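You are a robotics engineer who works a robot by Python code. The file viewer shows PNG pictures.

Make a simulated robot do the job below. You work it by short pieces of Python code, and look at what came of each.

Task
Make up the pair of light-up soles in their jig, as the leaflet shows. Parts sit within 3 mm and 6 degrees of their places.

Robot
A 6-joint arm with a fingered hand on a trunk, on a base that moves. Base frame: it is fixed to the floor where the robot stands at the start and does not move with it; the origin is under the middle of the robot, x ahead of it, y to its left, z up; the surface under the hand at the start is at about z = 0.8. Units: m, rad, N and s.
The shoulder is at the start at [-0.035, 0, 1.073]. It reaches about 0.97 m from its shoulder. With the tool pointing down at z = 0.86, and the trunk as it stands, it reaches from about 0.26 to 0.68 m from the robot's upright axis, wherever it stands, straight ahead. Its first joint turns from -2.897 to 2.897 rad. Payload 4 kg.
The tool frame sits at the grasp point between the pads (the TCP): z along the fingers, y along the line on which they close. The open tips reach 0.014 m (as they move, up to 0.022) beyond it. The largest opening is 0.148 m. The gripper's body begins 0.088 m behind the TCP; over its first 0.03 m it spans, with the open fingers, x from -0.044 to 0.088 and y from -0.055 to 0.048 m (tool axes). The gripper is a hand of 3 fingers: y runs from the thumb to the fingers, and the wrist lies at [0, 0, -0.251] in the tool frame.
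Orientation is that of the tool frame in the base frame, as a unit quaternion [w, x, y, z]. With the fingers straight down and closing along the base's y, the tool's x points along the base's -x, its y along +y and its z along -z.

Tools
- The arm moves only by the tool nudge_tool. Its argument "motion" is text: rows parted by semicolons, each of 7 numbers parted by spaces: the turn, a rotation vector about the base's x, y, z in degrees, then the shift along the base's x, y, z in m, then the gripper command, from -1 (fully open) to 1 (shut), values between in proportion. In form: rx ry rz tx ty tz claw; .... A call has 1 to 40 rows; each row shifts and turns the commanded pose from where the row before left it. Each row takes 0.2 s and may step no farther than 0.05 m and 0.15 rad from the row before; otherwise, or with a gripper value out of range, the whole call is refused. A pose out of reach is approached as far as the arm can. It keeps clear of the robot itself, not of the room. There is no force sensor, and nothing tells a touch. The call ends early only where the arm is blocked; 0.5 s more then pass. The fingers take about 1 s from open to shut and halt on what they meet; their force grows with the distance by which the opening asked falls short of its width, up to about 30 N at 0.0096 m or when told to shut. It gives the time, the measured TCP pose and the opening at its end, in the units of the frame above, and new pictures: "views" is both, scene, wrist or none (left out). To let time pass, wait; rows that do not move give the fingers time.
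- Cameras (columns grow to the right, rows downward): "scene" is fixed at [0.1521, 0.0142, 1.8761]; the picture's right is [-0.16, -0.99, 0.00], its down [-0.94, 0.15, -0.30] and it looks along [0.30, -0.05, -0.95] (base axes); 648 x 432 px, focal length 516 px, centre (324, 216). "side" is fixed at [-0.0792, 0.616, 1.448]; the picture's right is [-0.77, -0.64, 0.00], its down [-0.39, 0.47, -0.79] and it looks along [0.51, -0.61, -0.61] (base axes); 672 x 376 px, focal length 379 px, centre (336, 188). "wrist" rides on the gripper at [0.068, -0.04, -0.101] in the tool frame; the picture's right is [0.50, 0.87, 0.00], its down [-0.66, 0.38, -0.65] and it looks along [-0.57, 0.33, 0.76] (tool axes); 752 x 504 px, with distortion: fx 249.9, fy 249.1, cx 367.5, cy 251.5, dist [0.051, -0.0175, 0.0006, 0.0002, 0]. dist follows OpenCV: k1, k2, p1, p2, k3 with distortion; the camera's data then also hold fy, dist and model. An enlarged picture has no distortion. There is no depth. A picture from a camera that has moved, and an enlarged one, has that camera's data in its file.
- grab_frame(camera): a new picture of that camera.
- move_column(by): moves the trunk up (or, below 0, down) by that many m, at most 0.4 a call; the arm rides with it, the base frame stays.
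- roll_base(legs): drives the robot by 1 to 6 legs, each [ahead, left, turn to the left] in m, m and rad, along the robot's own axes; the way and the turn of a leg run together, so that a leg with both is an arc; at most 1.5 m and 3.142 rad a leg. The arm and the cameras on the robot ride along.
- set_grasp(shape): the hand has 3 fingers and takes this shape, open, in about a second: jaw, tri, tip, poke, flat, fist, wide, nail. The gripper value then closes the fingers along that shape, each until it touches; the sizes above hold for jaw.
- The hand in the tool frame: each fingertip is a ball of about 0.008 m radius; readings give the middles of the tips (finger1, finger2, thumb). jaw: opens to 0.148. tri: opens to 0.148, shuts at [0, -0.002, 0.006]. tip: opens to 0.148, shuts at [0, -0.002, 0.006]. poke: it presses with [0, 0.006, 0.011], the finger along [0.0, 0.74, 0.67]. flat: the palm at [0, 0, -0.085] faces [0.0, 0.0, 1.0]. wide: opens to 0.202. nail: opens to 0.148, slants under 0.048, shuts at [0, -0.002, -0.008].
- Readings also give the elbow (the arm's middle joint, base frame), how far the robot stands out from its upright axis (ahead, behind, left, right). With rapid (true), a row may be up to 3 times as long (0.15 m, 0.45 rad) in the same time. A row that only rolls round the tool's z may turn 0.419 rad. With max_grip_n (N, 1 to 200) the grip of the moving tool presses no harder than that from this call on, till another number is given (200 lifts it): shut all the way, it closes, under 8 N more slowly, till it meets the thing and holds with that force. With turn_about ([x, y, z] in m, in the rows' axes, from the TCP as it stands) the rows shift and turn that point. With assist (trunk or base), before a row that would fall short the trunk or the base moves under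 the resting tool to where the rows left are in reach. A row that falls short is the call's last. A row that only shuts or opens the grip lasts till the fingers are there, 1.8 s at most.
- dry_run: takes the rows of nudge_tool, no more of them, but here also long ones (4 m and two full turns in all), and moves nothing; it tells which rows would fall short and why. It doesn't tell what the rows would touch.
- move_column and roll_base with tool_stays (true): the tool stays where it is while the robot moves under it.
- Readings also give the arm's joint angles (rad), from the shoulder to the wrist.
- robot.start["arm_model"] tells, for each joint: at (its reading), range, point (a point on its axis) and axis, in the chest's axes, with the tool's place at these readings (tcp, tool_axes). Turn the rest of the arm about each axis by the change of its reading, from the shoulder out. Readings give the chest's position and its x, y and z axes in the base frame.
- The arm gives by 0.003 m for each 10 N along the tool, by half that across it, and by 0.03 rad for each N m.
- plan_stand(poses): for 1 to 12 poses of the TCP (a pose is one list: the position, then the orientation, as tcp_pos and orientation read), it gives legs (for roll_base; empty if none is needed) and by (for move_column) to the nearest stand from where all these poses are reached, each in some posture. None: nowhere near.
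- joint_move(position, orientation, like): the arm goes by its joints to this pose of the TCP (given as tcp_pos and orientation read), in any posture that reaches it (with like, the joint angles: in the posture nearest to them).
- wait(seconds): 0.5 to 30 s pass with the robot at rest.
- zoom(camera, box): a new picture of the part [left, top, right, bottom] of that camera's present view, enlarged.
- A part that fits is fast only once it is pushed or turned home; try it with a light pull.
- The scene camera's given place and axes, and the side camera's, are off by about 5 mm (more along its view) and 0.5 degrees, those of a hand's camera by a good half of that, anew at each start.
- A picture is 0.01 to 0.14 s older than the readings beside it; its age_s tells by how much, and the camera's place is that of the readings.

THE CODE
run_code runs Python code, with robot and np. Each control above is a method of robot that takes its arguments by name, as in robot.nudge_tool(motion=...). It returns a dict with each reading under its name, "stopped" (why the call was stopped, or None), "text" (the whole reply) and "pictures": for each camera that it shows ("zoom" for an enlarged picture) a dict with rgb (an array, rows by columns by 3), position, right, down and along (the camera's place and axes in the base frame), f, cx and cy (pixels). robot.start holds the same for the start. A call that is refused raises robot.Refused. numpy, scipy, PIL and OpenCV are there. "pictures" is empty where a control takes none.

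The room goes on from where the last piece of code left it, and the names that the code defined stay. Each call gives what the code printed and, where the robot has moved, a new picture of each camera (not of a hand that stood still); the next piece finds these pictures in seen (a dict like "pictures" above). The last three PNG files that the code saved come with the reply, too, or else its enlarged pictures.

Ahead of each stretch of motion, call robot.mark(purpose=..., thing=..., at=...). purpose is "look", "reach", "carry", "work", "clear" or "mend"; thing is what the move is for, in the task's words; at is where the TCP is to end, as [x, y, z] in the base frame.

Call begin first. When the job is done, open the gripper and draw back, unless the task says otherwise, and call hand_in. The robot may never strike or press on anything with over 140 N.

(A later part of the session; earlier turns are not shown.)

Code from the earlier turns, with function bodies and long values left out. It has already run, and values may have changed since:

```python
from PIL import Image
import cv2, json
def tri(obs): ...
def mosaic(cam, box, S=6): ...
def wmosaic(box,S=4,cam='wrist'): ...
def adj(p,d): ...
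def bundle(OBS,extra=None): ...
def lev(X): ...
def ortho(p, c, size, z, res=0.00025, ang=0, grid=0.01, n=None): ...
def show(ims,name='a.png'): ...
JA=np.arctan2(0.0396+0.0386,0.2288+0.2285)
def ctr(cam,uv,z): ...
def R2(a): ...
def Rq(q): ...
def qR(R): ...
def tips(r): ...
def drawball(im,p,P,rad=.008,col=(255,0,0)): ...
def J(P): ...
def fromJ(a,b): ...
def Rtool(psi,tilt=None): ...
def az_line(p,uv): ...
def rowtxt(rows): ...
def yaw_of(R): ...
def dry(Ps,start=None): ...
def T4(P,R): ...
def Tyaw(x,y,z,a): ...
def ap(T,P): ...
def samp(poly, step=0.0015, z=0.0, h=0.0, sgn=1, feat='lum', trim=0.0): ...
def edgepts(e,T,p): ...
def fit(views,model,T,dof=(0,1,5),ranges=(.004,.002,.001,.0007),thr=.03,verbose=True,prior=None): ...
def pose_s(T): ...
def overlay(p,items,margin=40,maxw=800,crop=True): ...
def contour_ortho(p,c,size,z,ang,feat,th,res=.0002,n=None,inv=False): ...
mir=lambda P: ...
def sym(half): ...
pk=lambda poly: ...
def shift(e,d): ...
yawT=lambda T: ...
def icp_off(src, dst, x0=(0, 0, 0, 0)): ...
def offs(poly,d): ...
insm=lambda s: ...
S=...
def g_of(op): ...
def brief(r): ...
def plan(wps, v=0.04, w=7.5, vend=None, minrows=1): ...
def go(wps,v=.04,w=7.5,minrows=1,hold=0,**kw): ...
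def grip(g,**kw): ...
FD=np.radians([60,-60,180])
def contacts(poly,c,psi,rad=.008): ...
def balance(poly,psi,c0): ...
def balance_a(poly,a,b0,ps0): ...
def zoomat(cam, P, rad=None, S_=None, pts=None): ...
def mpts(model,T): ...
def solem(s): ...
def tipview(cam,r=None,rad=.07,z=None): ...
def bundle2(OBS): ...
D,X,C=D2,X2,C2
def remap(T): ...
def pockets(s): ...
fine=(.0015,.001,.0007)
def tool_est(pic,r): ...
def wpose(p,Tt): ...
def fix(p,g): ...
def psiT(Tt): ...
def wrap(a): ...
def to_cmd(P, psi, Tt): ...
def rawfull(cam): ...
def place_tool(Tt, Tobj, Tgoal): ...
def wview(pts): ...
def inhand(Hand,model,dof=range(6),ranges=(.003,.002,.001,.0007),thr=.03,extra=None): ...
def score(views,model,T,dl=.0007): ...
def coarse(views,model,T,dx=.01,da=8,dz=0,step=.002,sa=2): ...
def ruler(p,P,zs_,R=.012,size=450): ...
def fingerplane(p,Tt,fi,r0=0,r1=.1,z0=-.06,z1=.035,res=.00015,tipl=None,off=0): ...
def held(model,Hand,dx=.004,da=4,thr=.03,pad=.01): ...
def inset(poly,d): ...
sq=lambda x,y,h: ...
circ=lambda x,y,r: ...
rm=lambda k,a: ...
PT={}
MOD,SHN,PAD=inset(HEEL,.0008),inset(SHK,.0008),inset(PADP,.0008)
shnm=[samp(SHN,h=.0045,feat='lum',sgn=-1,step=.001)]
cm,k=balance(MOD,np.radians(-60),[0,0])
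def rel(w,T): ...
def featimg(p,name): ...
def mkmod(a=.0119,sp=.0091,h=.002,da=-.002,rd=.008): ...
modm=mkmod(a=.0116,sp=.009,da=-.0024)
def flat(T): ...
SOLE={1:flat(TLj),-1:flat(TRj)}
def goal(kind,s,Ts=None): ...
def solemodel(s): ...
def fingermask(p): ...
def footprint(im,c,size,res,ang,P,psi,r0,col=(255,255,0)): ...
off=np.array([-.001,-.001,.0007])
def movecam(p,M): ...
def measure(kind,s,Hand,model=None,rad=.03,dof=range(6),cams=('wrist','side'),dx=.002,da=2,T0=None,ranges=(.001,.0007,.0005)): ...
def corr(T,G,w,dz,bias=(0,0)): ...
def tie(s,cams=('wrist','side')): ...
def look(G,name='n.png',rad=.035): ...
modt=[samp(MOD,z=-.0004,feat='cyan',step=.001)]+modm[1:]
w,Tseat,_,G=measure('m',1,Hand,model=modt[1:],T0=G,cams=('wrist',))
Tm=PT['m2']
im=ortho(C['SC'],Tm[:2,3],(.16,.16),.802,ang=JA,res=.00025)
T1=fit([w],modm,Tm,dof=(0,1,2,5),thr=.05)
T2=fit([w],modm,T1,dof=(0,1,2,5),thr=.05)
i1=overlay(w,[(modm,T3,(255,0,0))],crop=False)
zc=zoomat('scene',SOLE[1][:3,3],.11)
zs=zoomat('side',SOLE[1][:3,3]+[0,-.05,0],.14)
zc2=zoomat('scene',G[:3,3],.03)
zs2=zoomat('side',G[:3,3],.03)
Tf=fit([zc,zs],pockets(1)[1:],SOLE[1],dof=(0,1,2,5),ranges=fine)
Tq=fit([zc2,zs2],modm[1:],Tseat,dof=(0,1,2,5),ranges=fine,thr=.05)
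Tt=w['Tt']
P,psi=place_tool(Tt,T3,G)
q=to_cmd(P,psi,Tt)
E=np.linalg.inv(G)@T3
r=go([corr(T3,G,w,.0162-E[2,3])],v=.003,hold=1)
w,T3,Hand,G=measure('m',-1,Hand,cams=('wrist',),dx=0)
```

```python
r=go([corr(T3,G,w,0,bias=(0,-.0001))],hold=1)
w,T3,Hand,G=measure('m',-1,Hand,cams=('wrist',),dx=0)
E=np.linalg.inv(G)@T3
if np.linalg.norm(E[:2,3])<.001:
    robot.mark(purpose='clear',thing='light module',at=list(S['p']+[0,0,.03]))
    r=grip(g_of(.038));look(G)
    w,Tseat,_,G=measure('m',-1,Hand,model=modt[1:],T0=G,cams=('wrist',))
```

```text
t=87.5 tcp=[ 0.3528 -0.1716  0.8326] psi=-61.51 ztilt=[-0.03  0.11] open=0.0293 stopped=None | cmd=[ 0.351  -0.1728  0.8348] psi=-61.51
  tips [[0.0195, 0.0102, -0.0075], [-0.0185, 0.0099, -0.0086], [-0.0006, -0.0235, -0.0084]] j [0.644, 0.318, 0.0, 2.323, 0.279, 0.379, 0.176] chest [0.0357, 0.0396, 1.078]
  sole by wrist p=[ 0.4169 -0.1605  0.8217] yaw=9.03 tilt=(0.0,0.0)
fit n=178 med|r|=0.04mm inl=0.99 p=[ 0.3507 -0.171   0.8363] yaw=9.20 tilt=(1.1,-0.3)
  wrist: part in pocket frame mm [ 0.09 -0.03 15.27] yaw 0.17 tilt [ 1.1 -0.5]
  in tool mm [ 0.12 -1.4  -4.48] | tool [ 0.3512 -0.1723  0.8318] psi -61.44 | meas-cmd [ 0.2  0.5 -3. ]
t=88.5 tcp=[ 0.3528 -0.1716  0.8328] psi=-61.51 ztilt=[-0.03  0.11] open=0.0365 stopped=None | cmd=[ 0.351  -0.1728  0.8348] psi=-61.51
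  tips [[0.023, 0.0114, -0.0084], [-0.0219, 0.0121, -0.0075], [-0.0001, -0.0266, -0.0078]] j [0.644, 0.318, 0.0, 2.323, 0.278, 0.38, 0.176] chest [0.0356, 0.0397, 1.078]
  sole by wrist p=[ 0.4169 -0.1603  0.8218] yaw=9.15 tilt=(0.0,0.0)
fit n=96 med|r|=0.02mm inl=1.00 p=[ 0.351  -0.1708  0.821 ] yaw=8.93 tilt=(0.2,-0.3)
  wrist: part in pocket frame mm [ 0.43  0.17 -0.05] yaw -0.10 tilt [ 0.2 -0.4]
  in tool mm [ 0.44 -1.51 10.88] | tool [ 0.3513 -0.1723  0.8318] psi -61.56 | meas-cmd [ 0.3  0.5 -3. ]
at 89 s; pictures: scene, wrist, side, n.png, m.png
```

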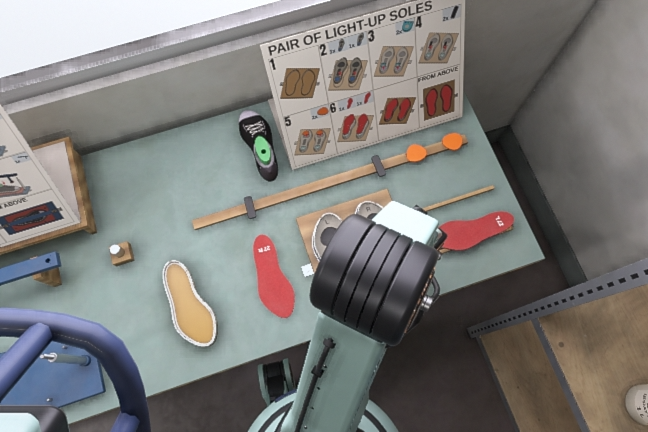

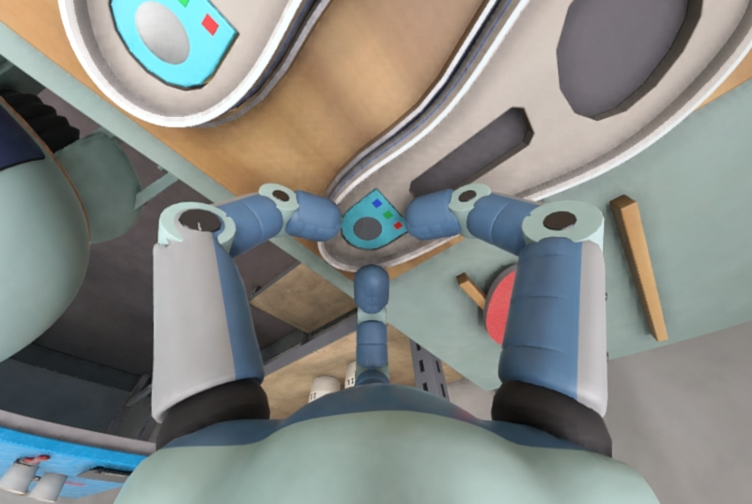

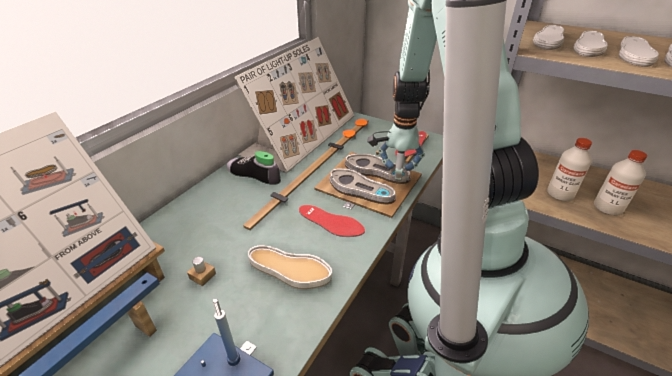

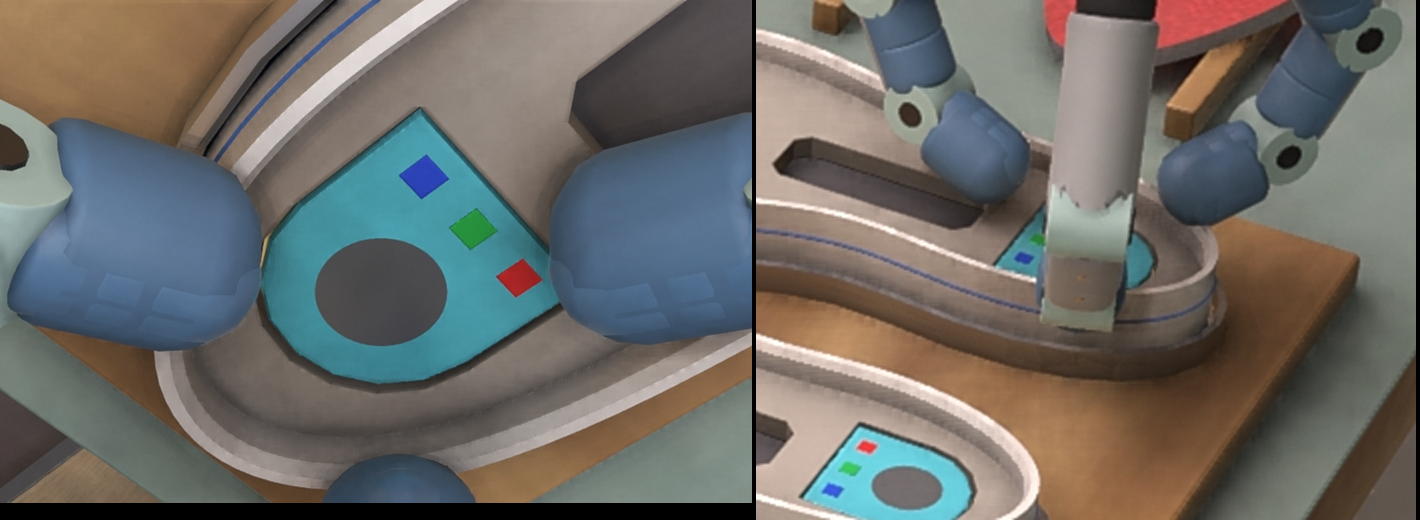

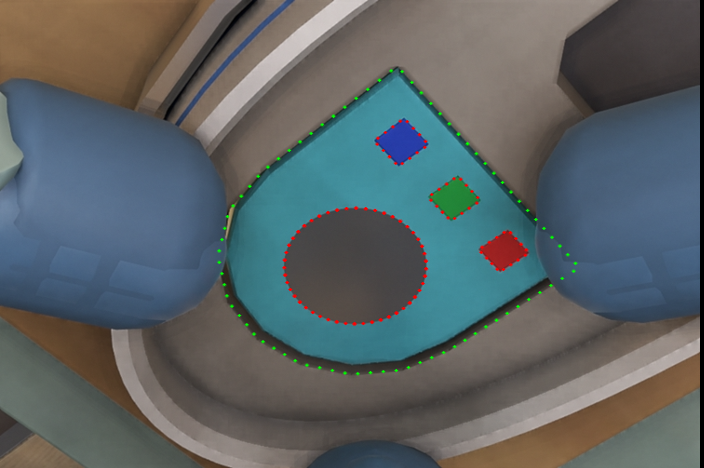

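```python
Tk=PT['s2'];P=ap(Tk,[0,-.0056,0]);psi=np.degrees(yawT(Tk))-90
robot.mark(purpose='reach',thing='shank',at=[P[0],P[1],.81])
off=np.array([-.001,-.0005,.002])
r=go([dict(d=[0,0,.018],v=.018),dict(p=[.47,-.185,.868],psi=-72,g=g_of(.041)),dict(p=[P[0]-.012,P[1],.85],psi=psi),dict(p=[P[0],P[1],.83]+off,v=.015)],v=.04,hold=1)
w=zoomat('wrist',Tk[:3,3],.045);T0=coarse([w],shnm,Tk,dx=.004,da=2,dz=.002);T1=fit([w],shnm,T0,dof=(0,1,2,5),ranges=fine,thr=.05);rel(w,T1);print(pose_s(Tk))
Image.fromarray(overlay(w,[(shnm,T1,(255,0,0))],crop=False,maxw=1100)).save('b.png')
```

```text
t=91.0 tcp=[ 0.5997 -0.1902  0.8296] psi=-78.18 ztilt=[ 0.02 -0.23] open=0.0400 stopped=None | cmd=[ 0.5984 -0.1923  0.832 ] psi=-78.47
  tips [[0.0254, 0.0143, -0.0085], [-0.024, 0.0138, -0.008], [-0.0003, -0.0278, -0.0081]] j [0.412, 0.693, 0.0, 1.485, 0.089, 0.81, 0.897] chest [0.0357, 0.0396, 1.078]
fit n=119 med|r|=0.04mm inl=0.89 p=[ 0.598  -0.1842  0.8095] yaw=11.46 tilt=(0.0,0.0)
  in tool mm [-0.76 -6.87 19.92] | tool [ 0.6002 -0.1907  0.8294] psi -78.23 | meas-cmd [ 1.7  1.6 -2.6]
p=[ 0.5983 -0.1863  0.81  ] yaw=11.53 tilt=(0.0,0.0)
at 91 s; pictures: scene, wrist, side, b.png
```

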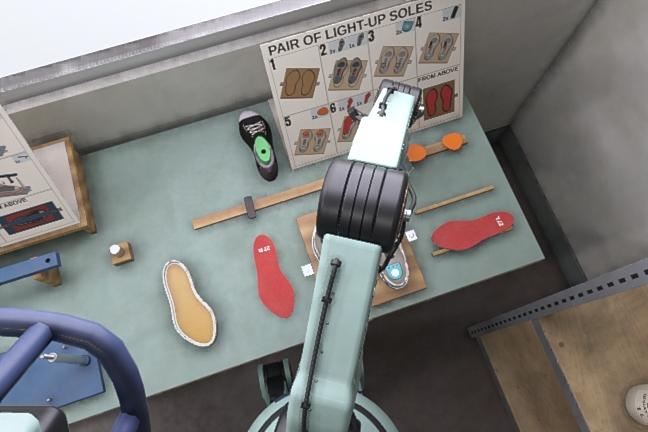

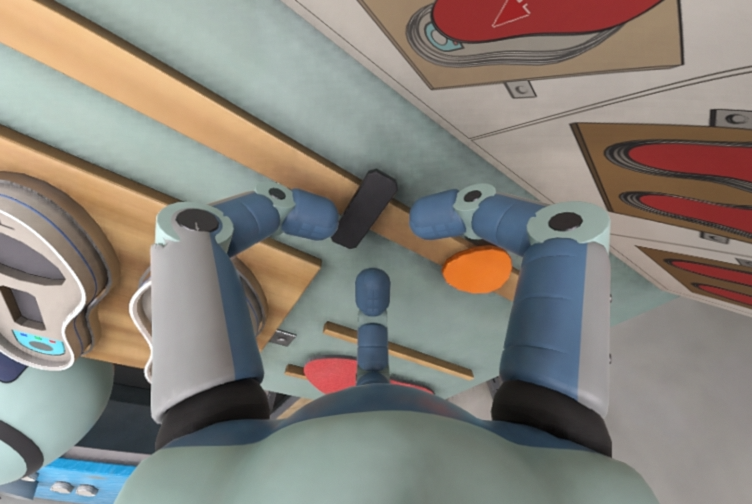

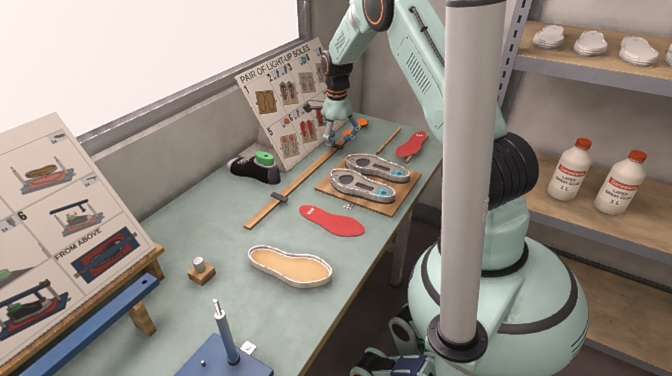

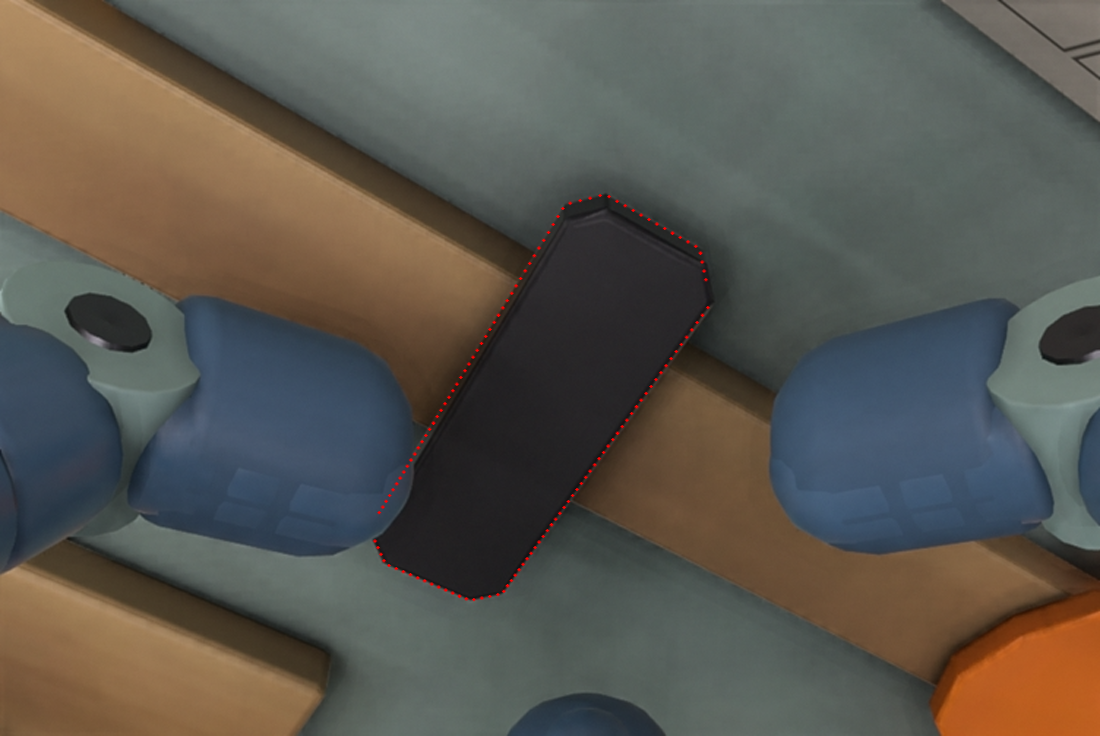

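```python
P=ap(T1,[0,-.0056,0]);P[2]=T1[2,3]-.0015;q=to_cmd(P,np.degrees(yawT(T1))-90,w['Tt'])
r=go([dict(p=q['p']+[0,0,.011],psi=q['psi'],v=.007),dict(q,v=.004)],hold=1)
w=zoomat('wrist',T1[:3,3],.04);T0=coarse([w],shnm,T1,dx=.002,da=0,dz=.002,step=.001);T2=fit([w],shnm,T0,dof=(0,1,2,5),ranges=fine,thr=.05);Hand=rel(w,T2)
def sidecrop(P,k=2): return cv2.resize(zoomat('side',P,.03)['rgb'][60:320,170:500],None,fx=k,fy=k,interpolation=cv2.INTER_CUBIC)
show([overlay(w,[(shnm,T2,(255,0,0))],crop=False),sidecrop(T2[:3,3])],'c.png')
```

```text
t=92.9 tcp=[ 0.598  -0.1899  0.8094] psi=-78.75 ztilt=[ 0.14 -0.22] open=0.0405 stopped=None | cmd=[ 0.5974 -0.1912  0.8106] psi=-78.77
  tips [[0.0254, 0.0143, -0.0085], [-0.024, 0.0138, -0.008], [-0.0006, -0.028, -0.0092]] j [0.41, 0.724, 0.0, 1.494, 0.094, 0.768, 0.902] chest [0.0356, 0.0397, 1.078]
fit n=125 med|r|=0.04mm inl=0.90 p=[ 0.5972 -0.1863  0.8105] yaw=11.43 tilt=(0.0,0.0)
  in tool mm [ 0.53 -4.86 -1.25] | tool [ 0.5976 -0.1911  0.8093] psi -78.70 | meas-cmd [ 0.2  0.1 -1.3]
at 93 s; pictures: scene, wrist, side, c.png
```

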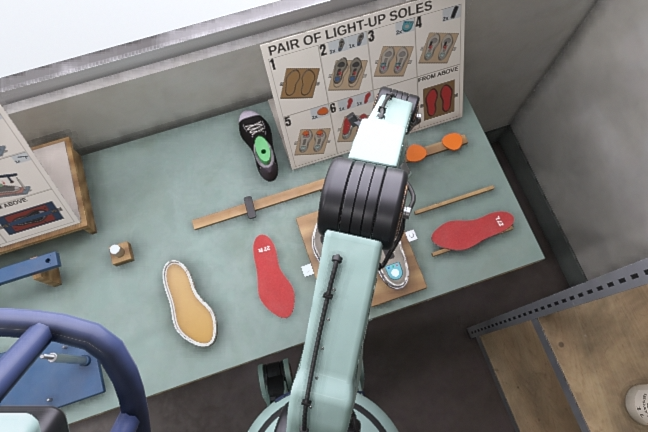

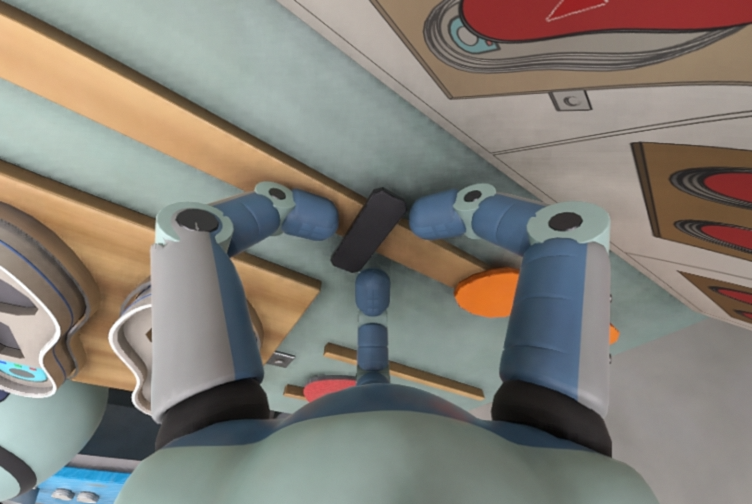

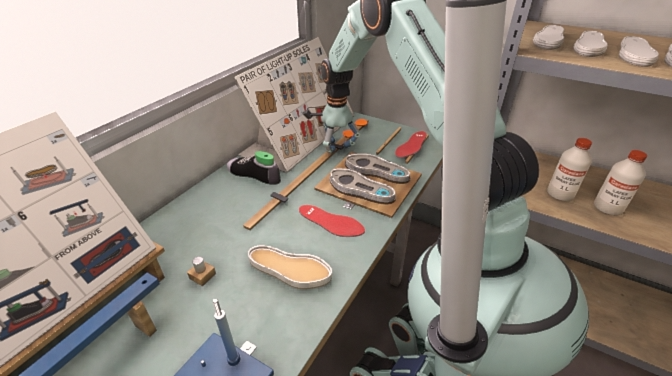

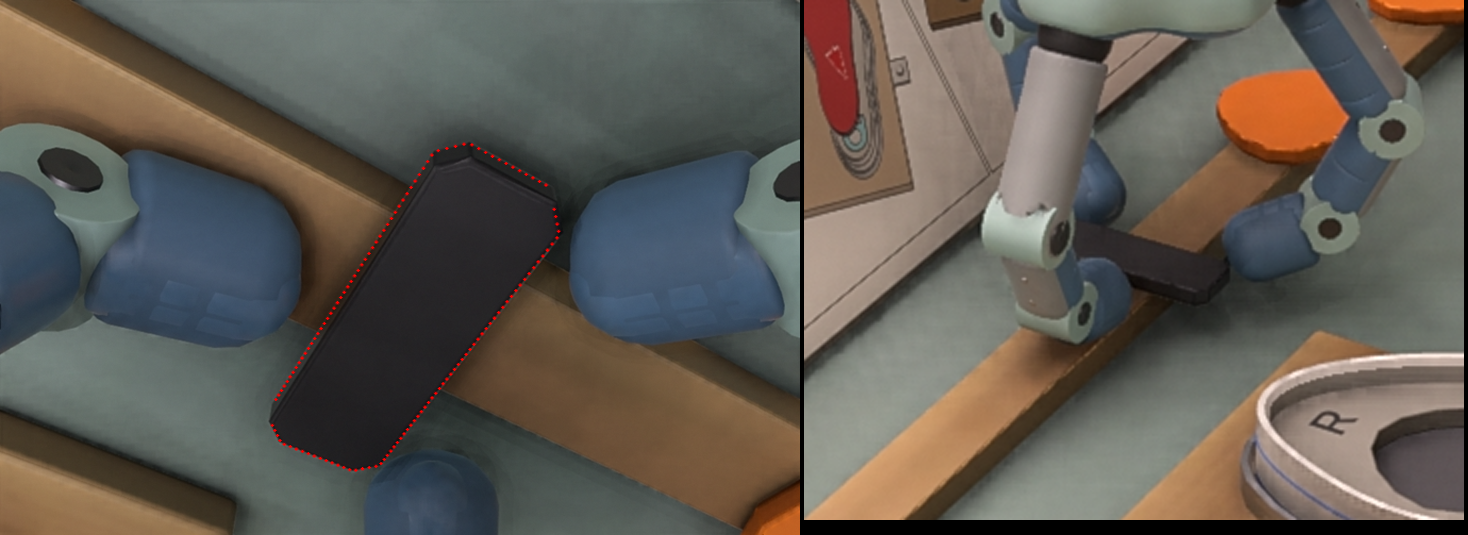

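```python
r=grip(1,max_grip_n=5)
w,T3,Hand=held(shnm,Hand,dx=.004,da=8,thr=.05,pad=.015);rel(w,T3)
show([overlay(w,[(shnm,T3,(255,0,0))],crop=False),sidecrop(T3[:3,3])],'a.png')
```

```text
t=94.2 tcp=[ 0.5979 -0.1902  0.8095] psi=-78.75 ztilt=[ 0.14 -0.22] open=0.0254 stopped=None | cmd=[ 0.5974 -0.1912  0.8106] psi=-78.77
  tips [[0.019, 0.0111, -0.0064], [-0.0159, 0.0088, -0.0073], [0.0002, -0.0225, -0.0083]] j [0.41, 0.723, 0.0, 1.496, 0.093, 0.768, 0.902] chest [0.0356, 0.0396, 1.078]
fit n=101 med|r|=0.12mm inl=0.82 p=[ 0.5956 -0.186   0.8084] yaw=10.23 tilt=(-0.2,0.1)
  moved in hand mm [-1.4  0.9 -2.1] deg [-0.1 -0.2 -1.2]
  in tool mm [-0.85 -5.79  0.88] | tool [ 0.5976 -0.1915  0.8093] psi -78.70 | meas-cmd [ 0.2 -0.2 -1.2]
at 94 s; pictures: scene, wrist, side, a.png
```

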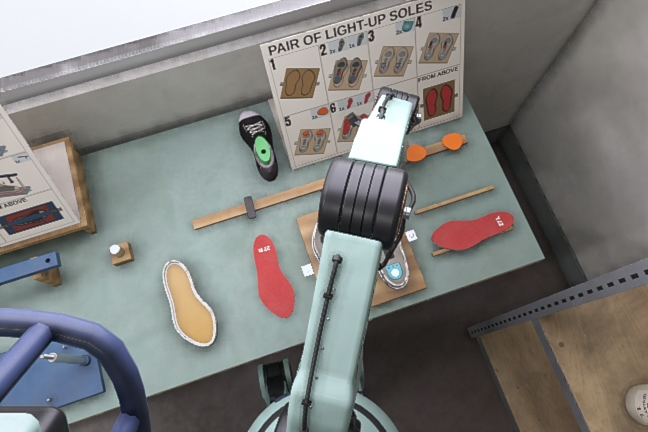

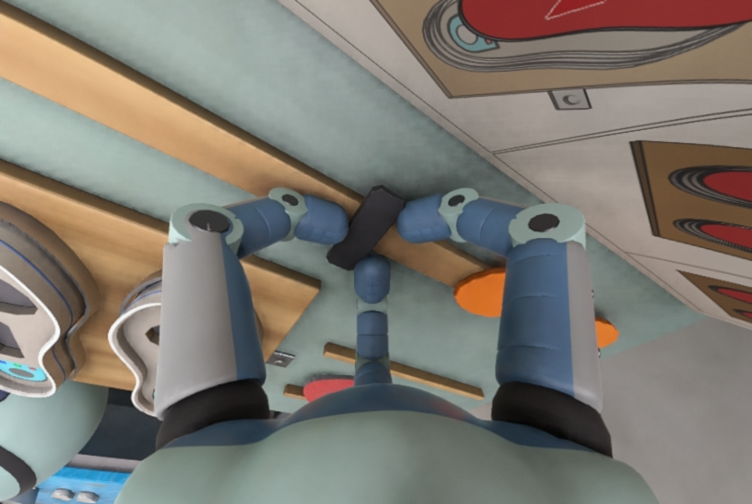

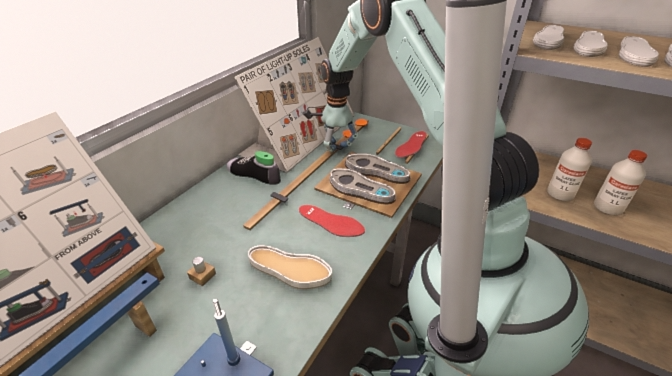

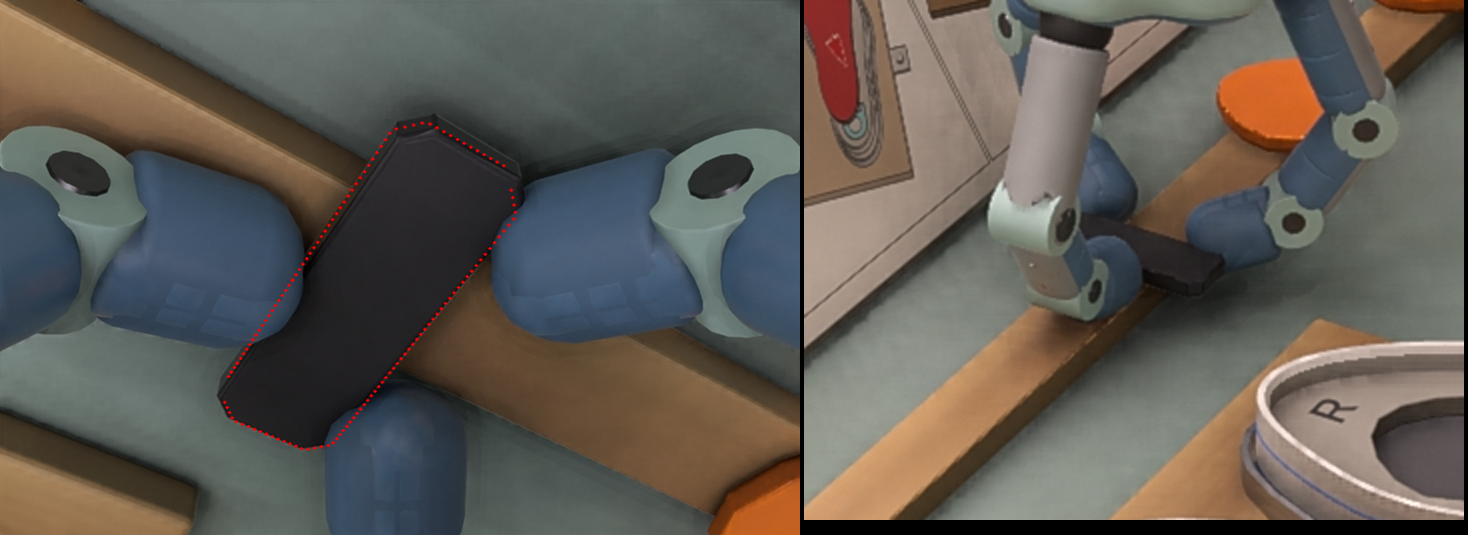

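```python
T3=fit([w],shnm,T4(T2[:3,3]+[0,.001,0],T2[:3,:3]),dof=(0,1,5),ranges=(.002,.001,.0007),thr=.05);Hand=rel(w,T3)
robot.mark(purpose='carry',thing='shank',at=[.405,-.17,.832])
r=go([dict(d=[-.001,0,.024])],v=.008)
w,T3,Hand=held(shnm,Hand,dx=.002,da=4,thr=.05,pad=.015);rel(w,T3)
show([overlay(w,[(shnm,T3,(255,0,0))],crop=False),sidecrop(T3[:3,3])],'a.png')
```

```text
fit n=99 med|r|=0.04mm inl=0.84 p=[ 0.5973 -0.1847  0.8105] yaw=9.04 tilt=(0.0,0.0)
  in tool mm [ 1.06 -6.7  -1.19] | tool [ 0.5976 -0.1915  0.8093] psi -78.70 | meas-cmd [ 0.2 -0.2 -1.2]
t=95.9 tcp=[ 0.596  -0.191   0.8339] psi=-78.75 ztilt=[ 0.15 -0.33] open=0.0191 stopped=None | cmd=[ 0.5964 -0.1912  0.8346] psi=-78.77
  tips [[0.0135, 0.0082, -0.0101], [-0.0111, 0.0073, -0.01], [-0.0006, -0.0197, -0.0085]] j [0.415, 0.681, 0.0, 1.501, 0.091, 0.805, 0.902] chest [0.0356, 0.0397, 1.078]
fit n=93 med|r|=0.02mm inl=0.94 p=[ 0.5975 -0.1831  0.8356] yaw=11.47 tilt=(-6.2,23.2)
  moved in hand mm [1.4 0.8 0.8] deg [-23.9  -2.2   2.1]
  in tool mm [ 2.45 -7.47 -1.95] | tool [ 0.5965 -0.1909  0.8337] psi -78.75 | meas-cmd [ 0.1  0.3 -0.9]
at 96 s; pictures: scene, wrist, side, a.png
```

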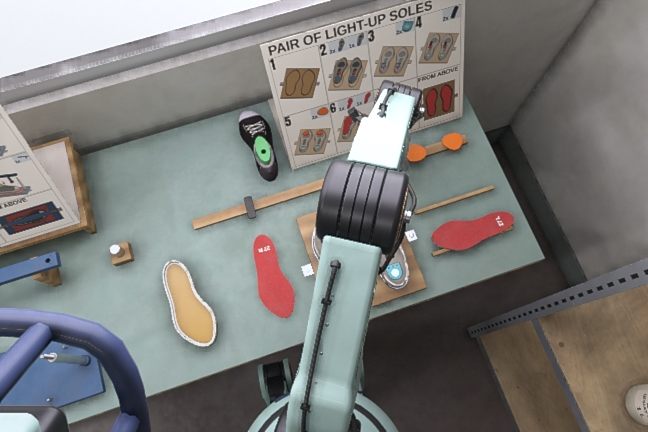

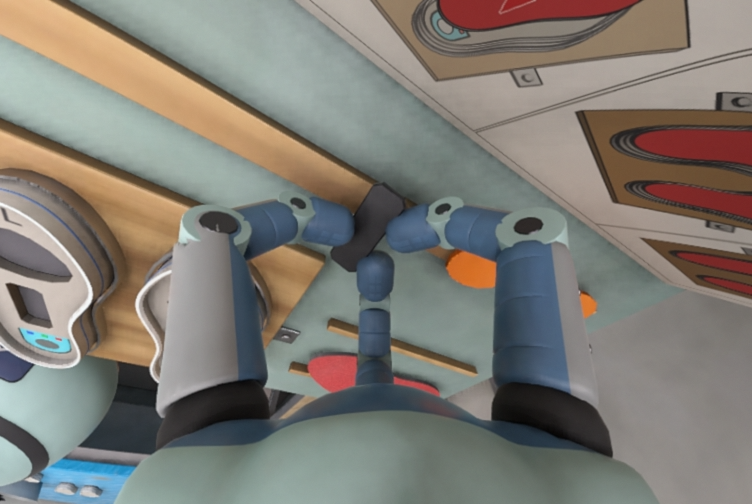

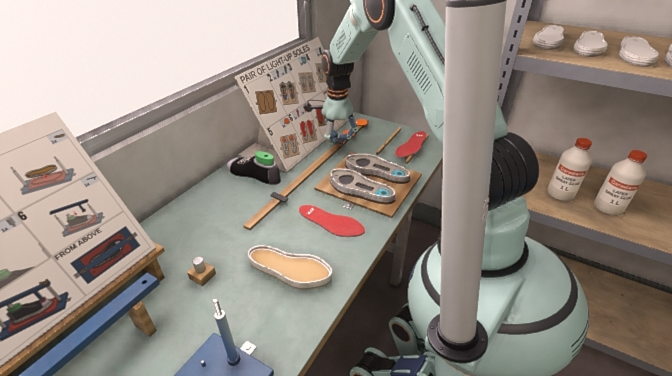

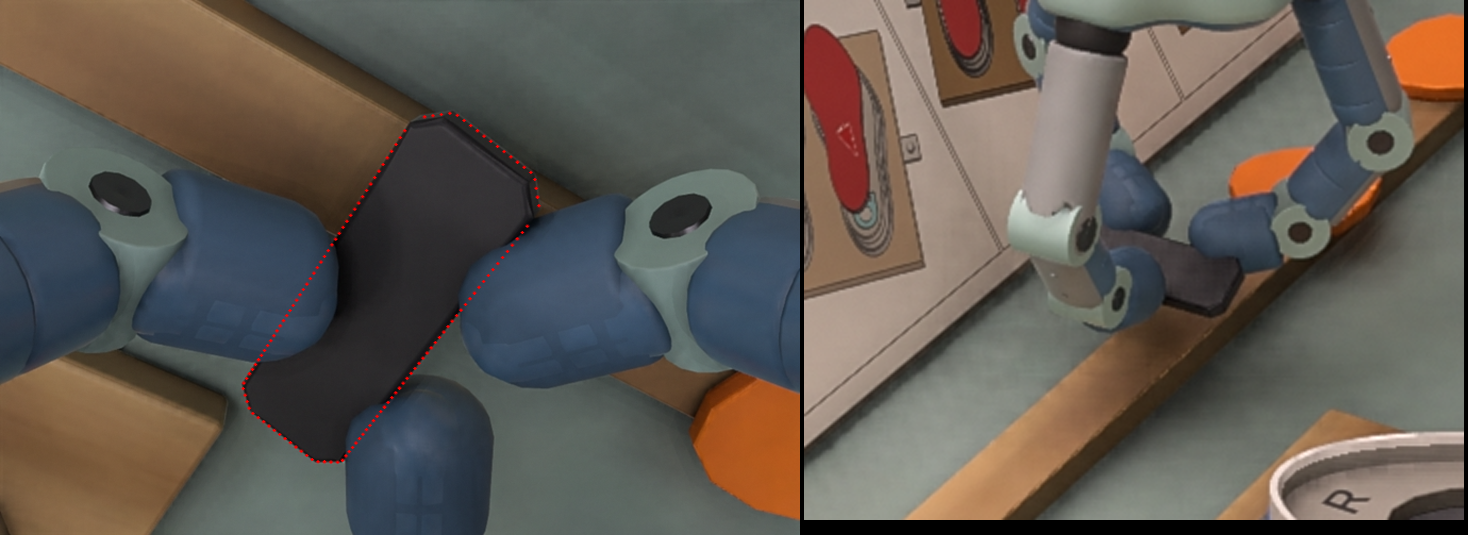

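```python
G=goal('s',-1);Tt=w['Tt'];P,psi=place_tool(Tt,T3,G);P[2]=.841;q=to_cmd(P,psi,Tt);print(P,psi)
robot.mark(purpose='carry',thing='shank',at=[P[0],P[1],.831])
r=go([dict(p=[.53,-.184,.85]),dict(p=q['p']+[.015,0,.006],psi=q['psi']),dict(q,v=.012)],v=.025,hold=1)
print(r['opening'])
w,T3,Hand,G=measure('s',-1,Hand,cams=('wrist',),rad=.04,dx=.003,da=4,ranges=(.002,.001,.0007,.0005))
```

```text
[ 0.4038 -0.1719  0.841 ] -81.19129902676843
t=98.4 tcp=[ 0.4035 -0.1703  0.8404] psi=-81.40 ztilt=[-0.11 -0.12] open=0.0182 stopped=None | cmd=[ 0.4037 -0.1723  0.8419] psi=-81.21
  tips [[0.0123, 0.0081, -0.0094], [-0.009, 0.0086, -0.0102], [-0.0006, -0.0197, -0.0085]] j [0.565, 0.354, 0.0, 2.185, 0.195, 0.466, 0.688] chest [0.0357, 0.0396, 1.078]
0.0182
  sole by wrist p=[ 0.4161 -0.1594  0.822 ] yaw=9.08 tilt=(0.0,0.0)
fit n=91 med|r|=0.05mm inl=0.97 p=[ 0.4044 -0.1649  0.8402] yaw=8.72 tilt=(-4.4,25.2)
  wrist: part in pocket frame mm [-0.78 -0.61 19.21] yaw -0.32 tilt [-0.5 24.8]
  in tool mm [ 2.11 -7.41 -1.24] | tool [ 0.4034 -0.1725  0.839 ] psi -81.44 | meas-cmd [-0.3 -0.3 -2.8]
at 98 s; pictures: scene, wrist, side, m.png
```

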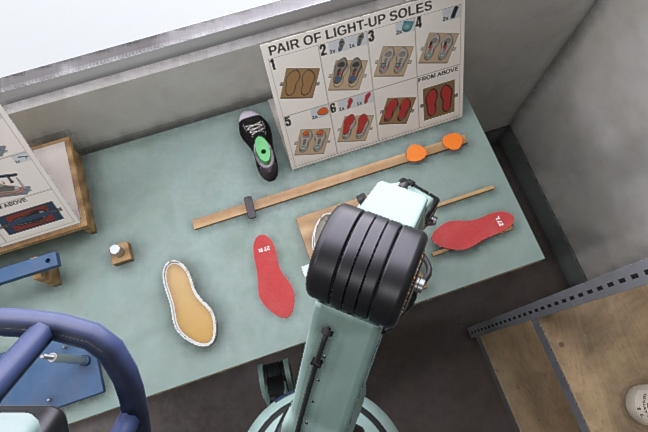

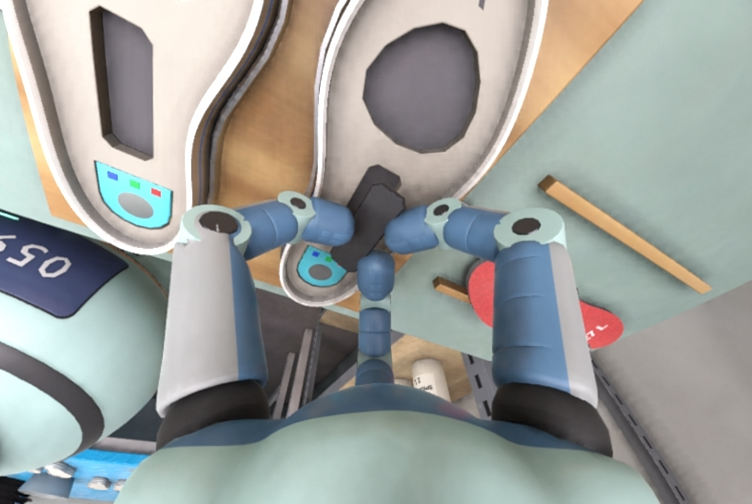

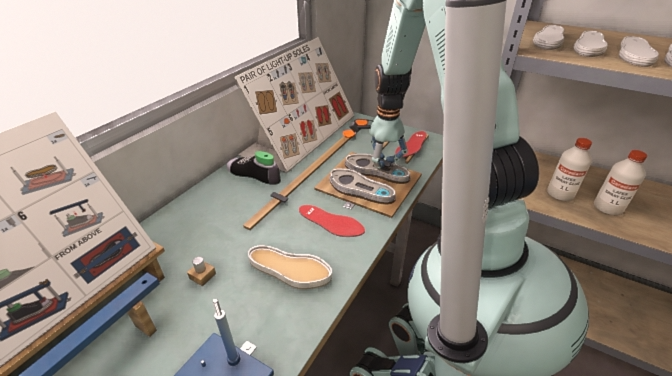

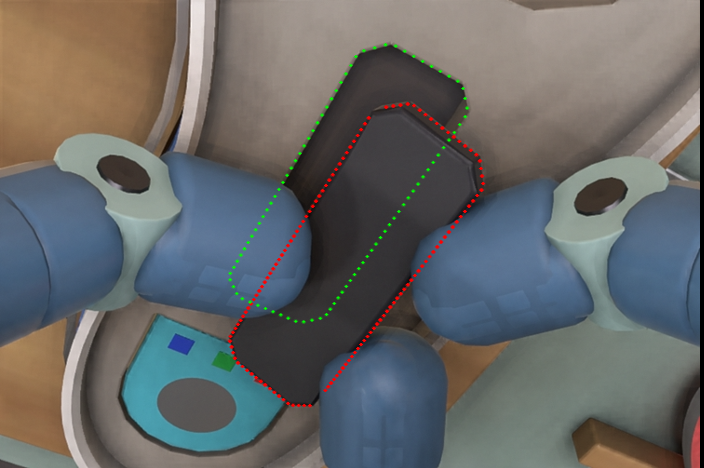

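```python
r=go([corr(T3,G,w,.8298-w['Tt'][2,3],bias=(-.0002,.0021))],v=.003,hold=1)
w,T3,Hand,G=measure('s',-1,Hand,cams=('wrist',),rad=.04,dx=0,ranges=(.001,.0007,.0005))
```

```text
t=100.1 tcp=[ 0.4057 -0.1681  0.8297] psi=-80.94 ztilt=[ 0.02 -0.23] open=0.0182 stopped=None | cmd=[ 0.4038 -0.1695  0.8326] psi=-80.90
  tips [[0.0123, 0.0081, -0.0094], [-0.009, 0.0086, -0.0102], [-0.0006, -0.0197, -0.0085]] j [0.559, 0.375, 0.0, 2.189, 0.201, 0.442, 0.677] chest [0.0356, 0.0397, 1.078]
  sole by wrist p=[ 0.4175 -0.1593  0.8212] yaw=9.12 tilt=(0.0,0.0)
fit n=72 med|r|=0.04mm inl=0.96 p=[ 0.4039 -0.1628  0.8308] yaw=8.87 tilt=(-4.4,25.5)
  wrist: part in pocket frame mm [-0.88  1.55  9.75] yaw -0.17 tilt [-0.4 25.1]
  in tool mm [ 1.87 -7.27 -0.87] | tool [ 0.4032 -0.1703  0.8299] psi -80.99 | meas-cmd [-0.6 -0.8 -2.7]
at 100 s; pictures: scene, wrist, side, m.png
```

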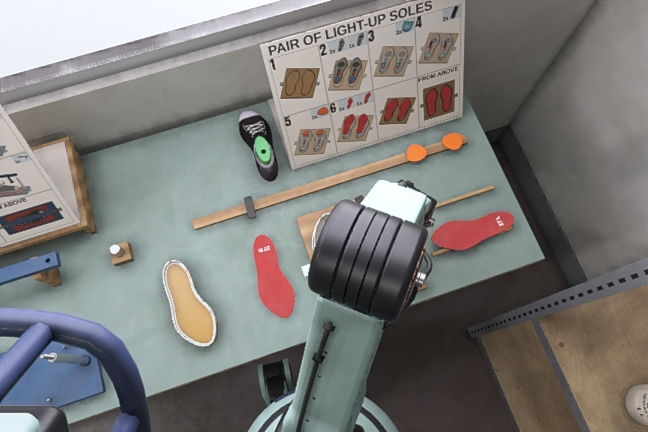

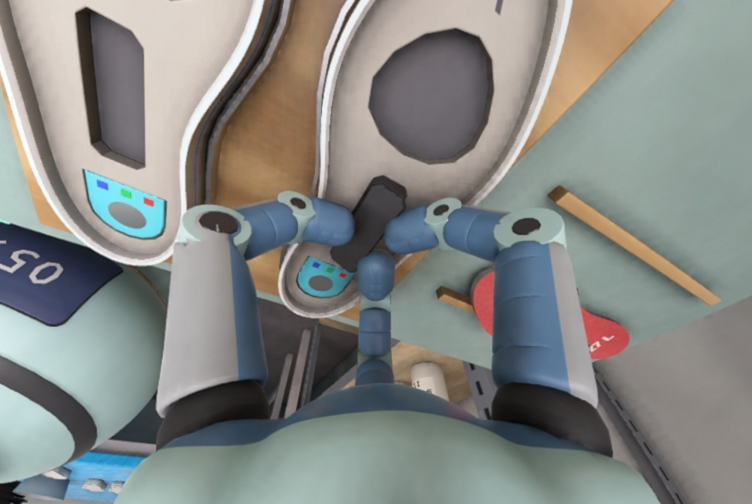

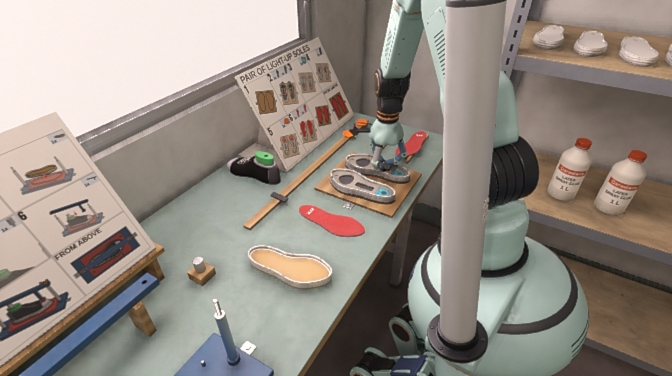

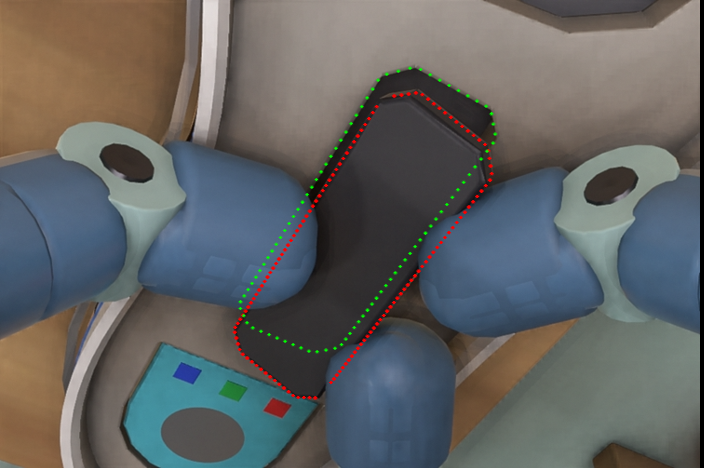

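```python
robot.mark(purpose='clear',thing='shank',at=list(S['p']+[0,0,.03]))
r=grip(g_of(.031))
w=zoomat('wrist',G[:3,3],.04)
def gam(im,g=.5): return (255*(im/255.)**g).astype(np.uint8)
show([cv2.resize(gam(w['rgb']),None,fx=1.4,fy=1.4,interpolation=cv2.INTER_CUBIC),gam(sidecrop(G[:3,3]),.7)],'a.png')
```

```text
t=101.4 tcp=[ 0.4057 -0.1681  0.8298] psi=-80.94 ztilt=[-0.11 -0.12] open=0.0313 stopped=None | cmd=[ 0.4038 -0.1695  0.8326] psi=-80.90
  tips [[0.0215, 0.0118, -0.0082], [-0.0197, 0.012, -0.0078], [-0.0003, -0.0244, -0.0078]] j [0.559, 0.375, 0.0, 2.189, 0.202, 0.443, 0.675] chest [0.0356, 0.0396, 1.078]
at 101 s; pictures: scene, wrist, side, a.png
```

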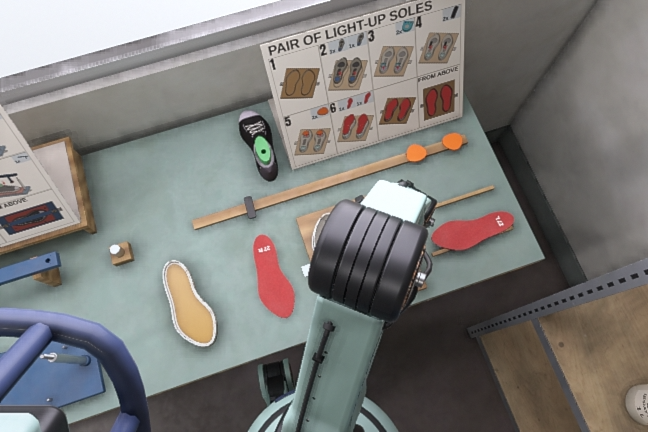

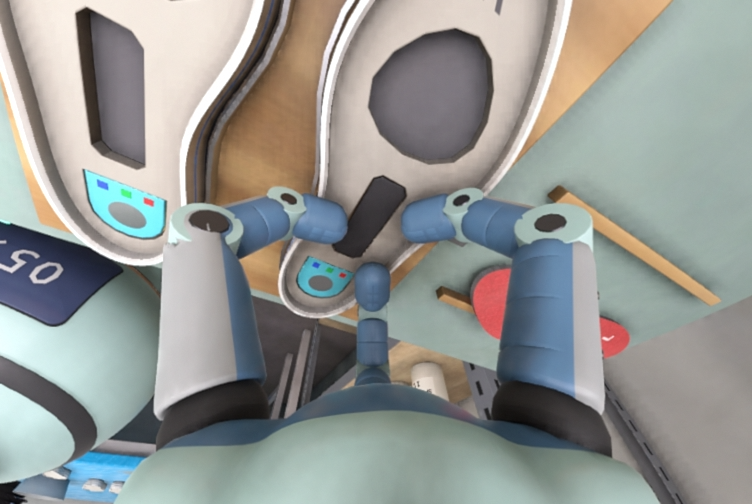

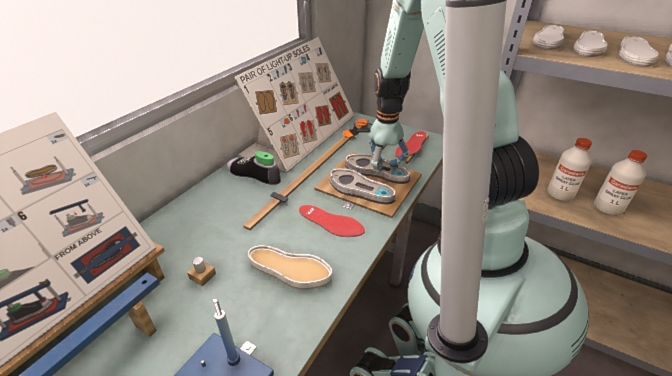

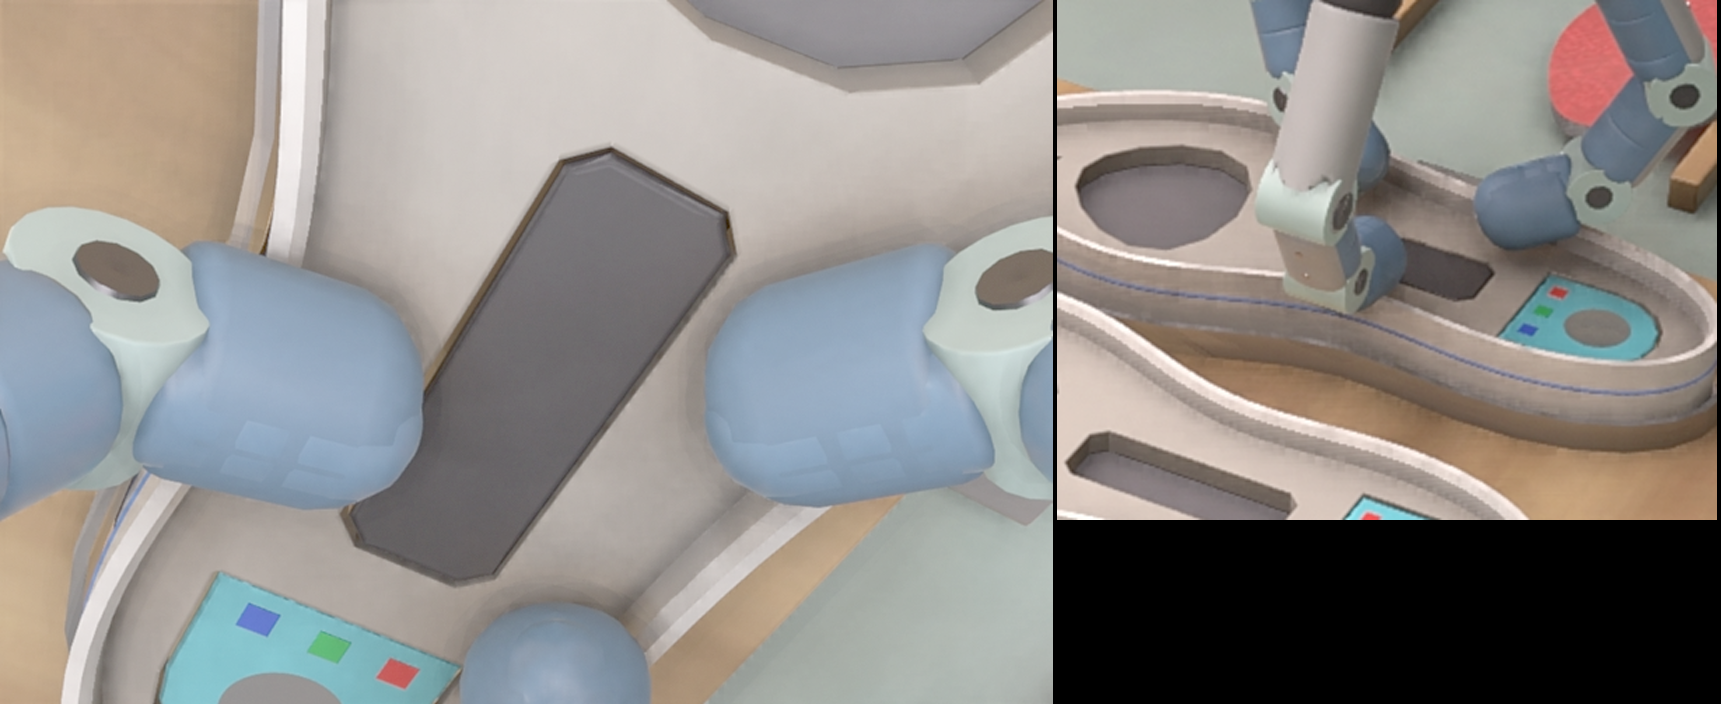

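```python
Tk=PT['s1']
def foot2(im,c,res,ang,P,psi,r0,col):
    h,w_=im.shape[:2]
    def px(Q): q=(np.asarray(Q)-c)@R2(ang);return np.c_[w_/2-q[:,1]/res,h/2-q[:,0]/res].astype(np.int32)
    for a in np.radians(psi)+FD:
        cv2.polylines(im,[px(np.array([[r0-.008,-.009],[r0-.008,.009],[.074,.011],[.074,-.011]])@R2(a).T+P[:2])],True,col,1,cv2.LINE_AA)
    a=np.radians(psi+120);cv2.polylines(im,[px(np.array([[.065,-.015],[.065,.015],[.105,.015],[.105,-.015]])@R2(a).T+P[:2])],True,col,1,cv2.LINE_AA)
ims=[]
for z in(.81,.85):
    im=ortho(C['SC'],Tk[:2,3]+[.03,0],(.2,.22),z,ang=0,res=.0003)
    foot2(im,Tk[:2,3]+[.03,0],.0003,0,ap(Tk,[0,-.0056,0]),6.26-90,.028,(255,255,0));ims.append(im)
show(ims,'a.png')
```

```text
at 101 s; pictures: a.png
```

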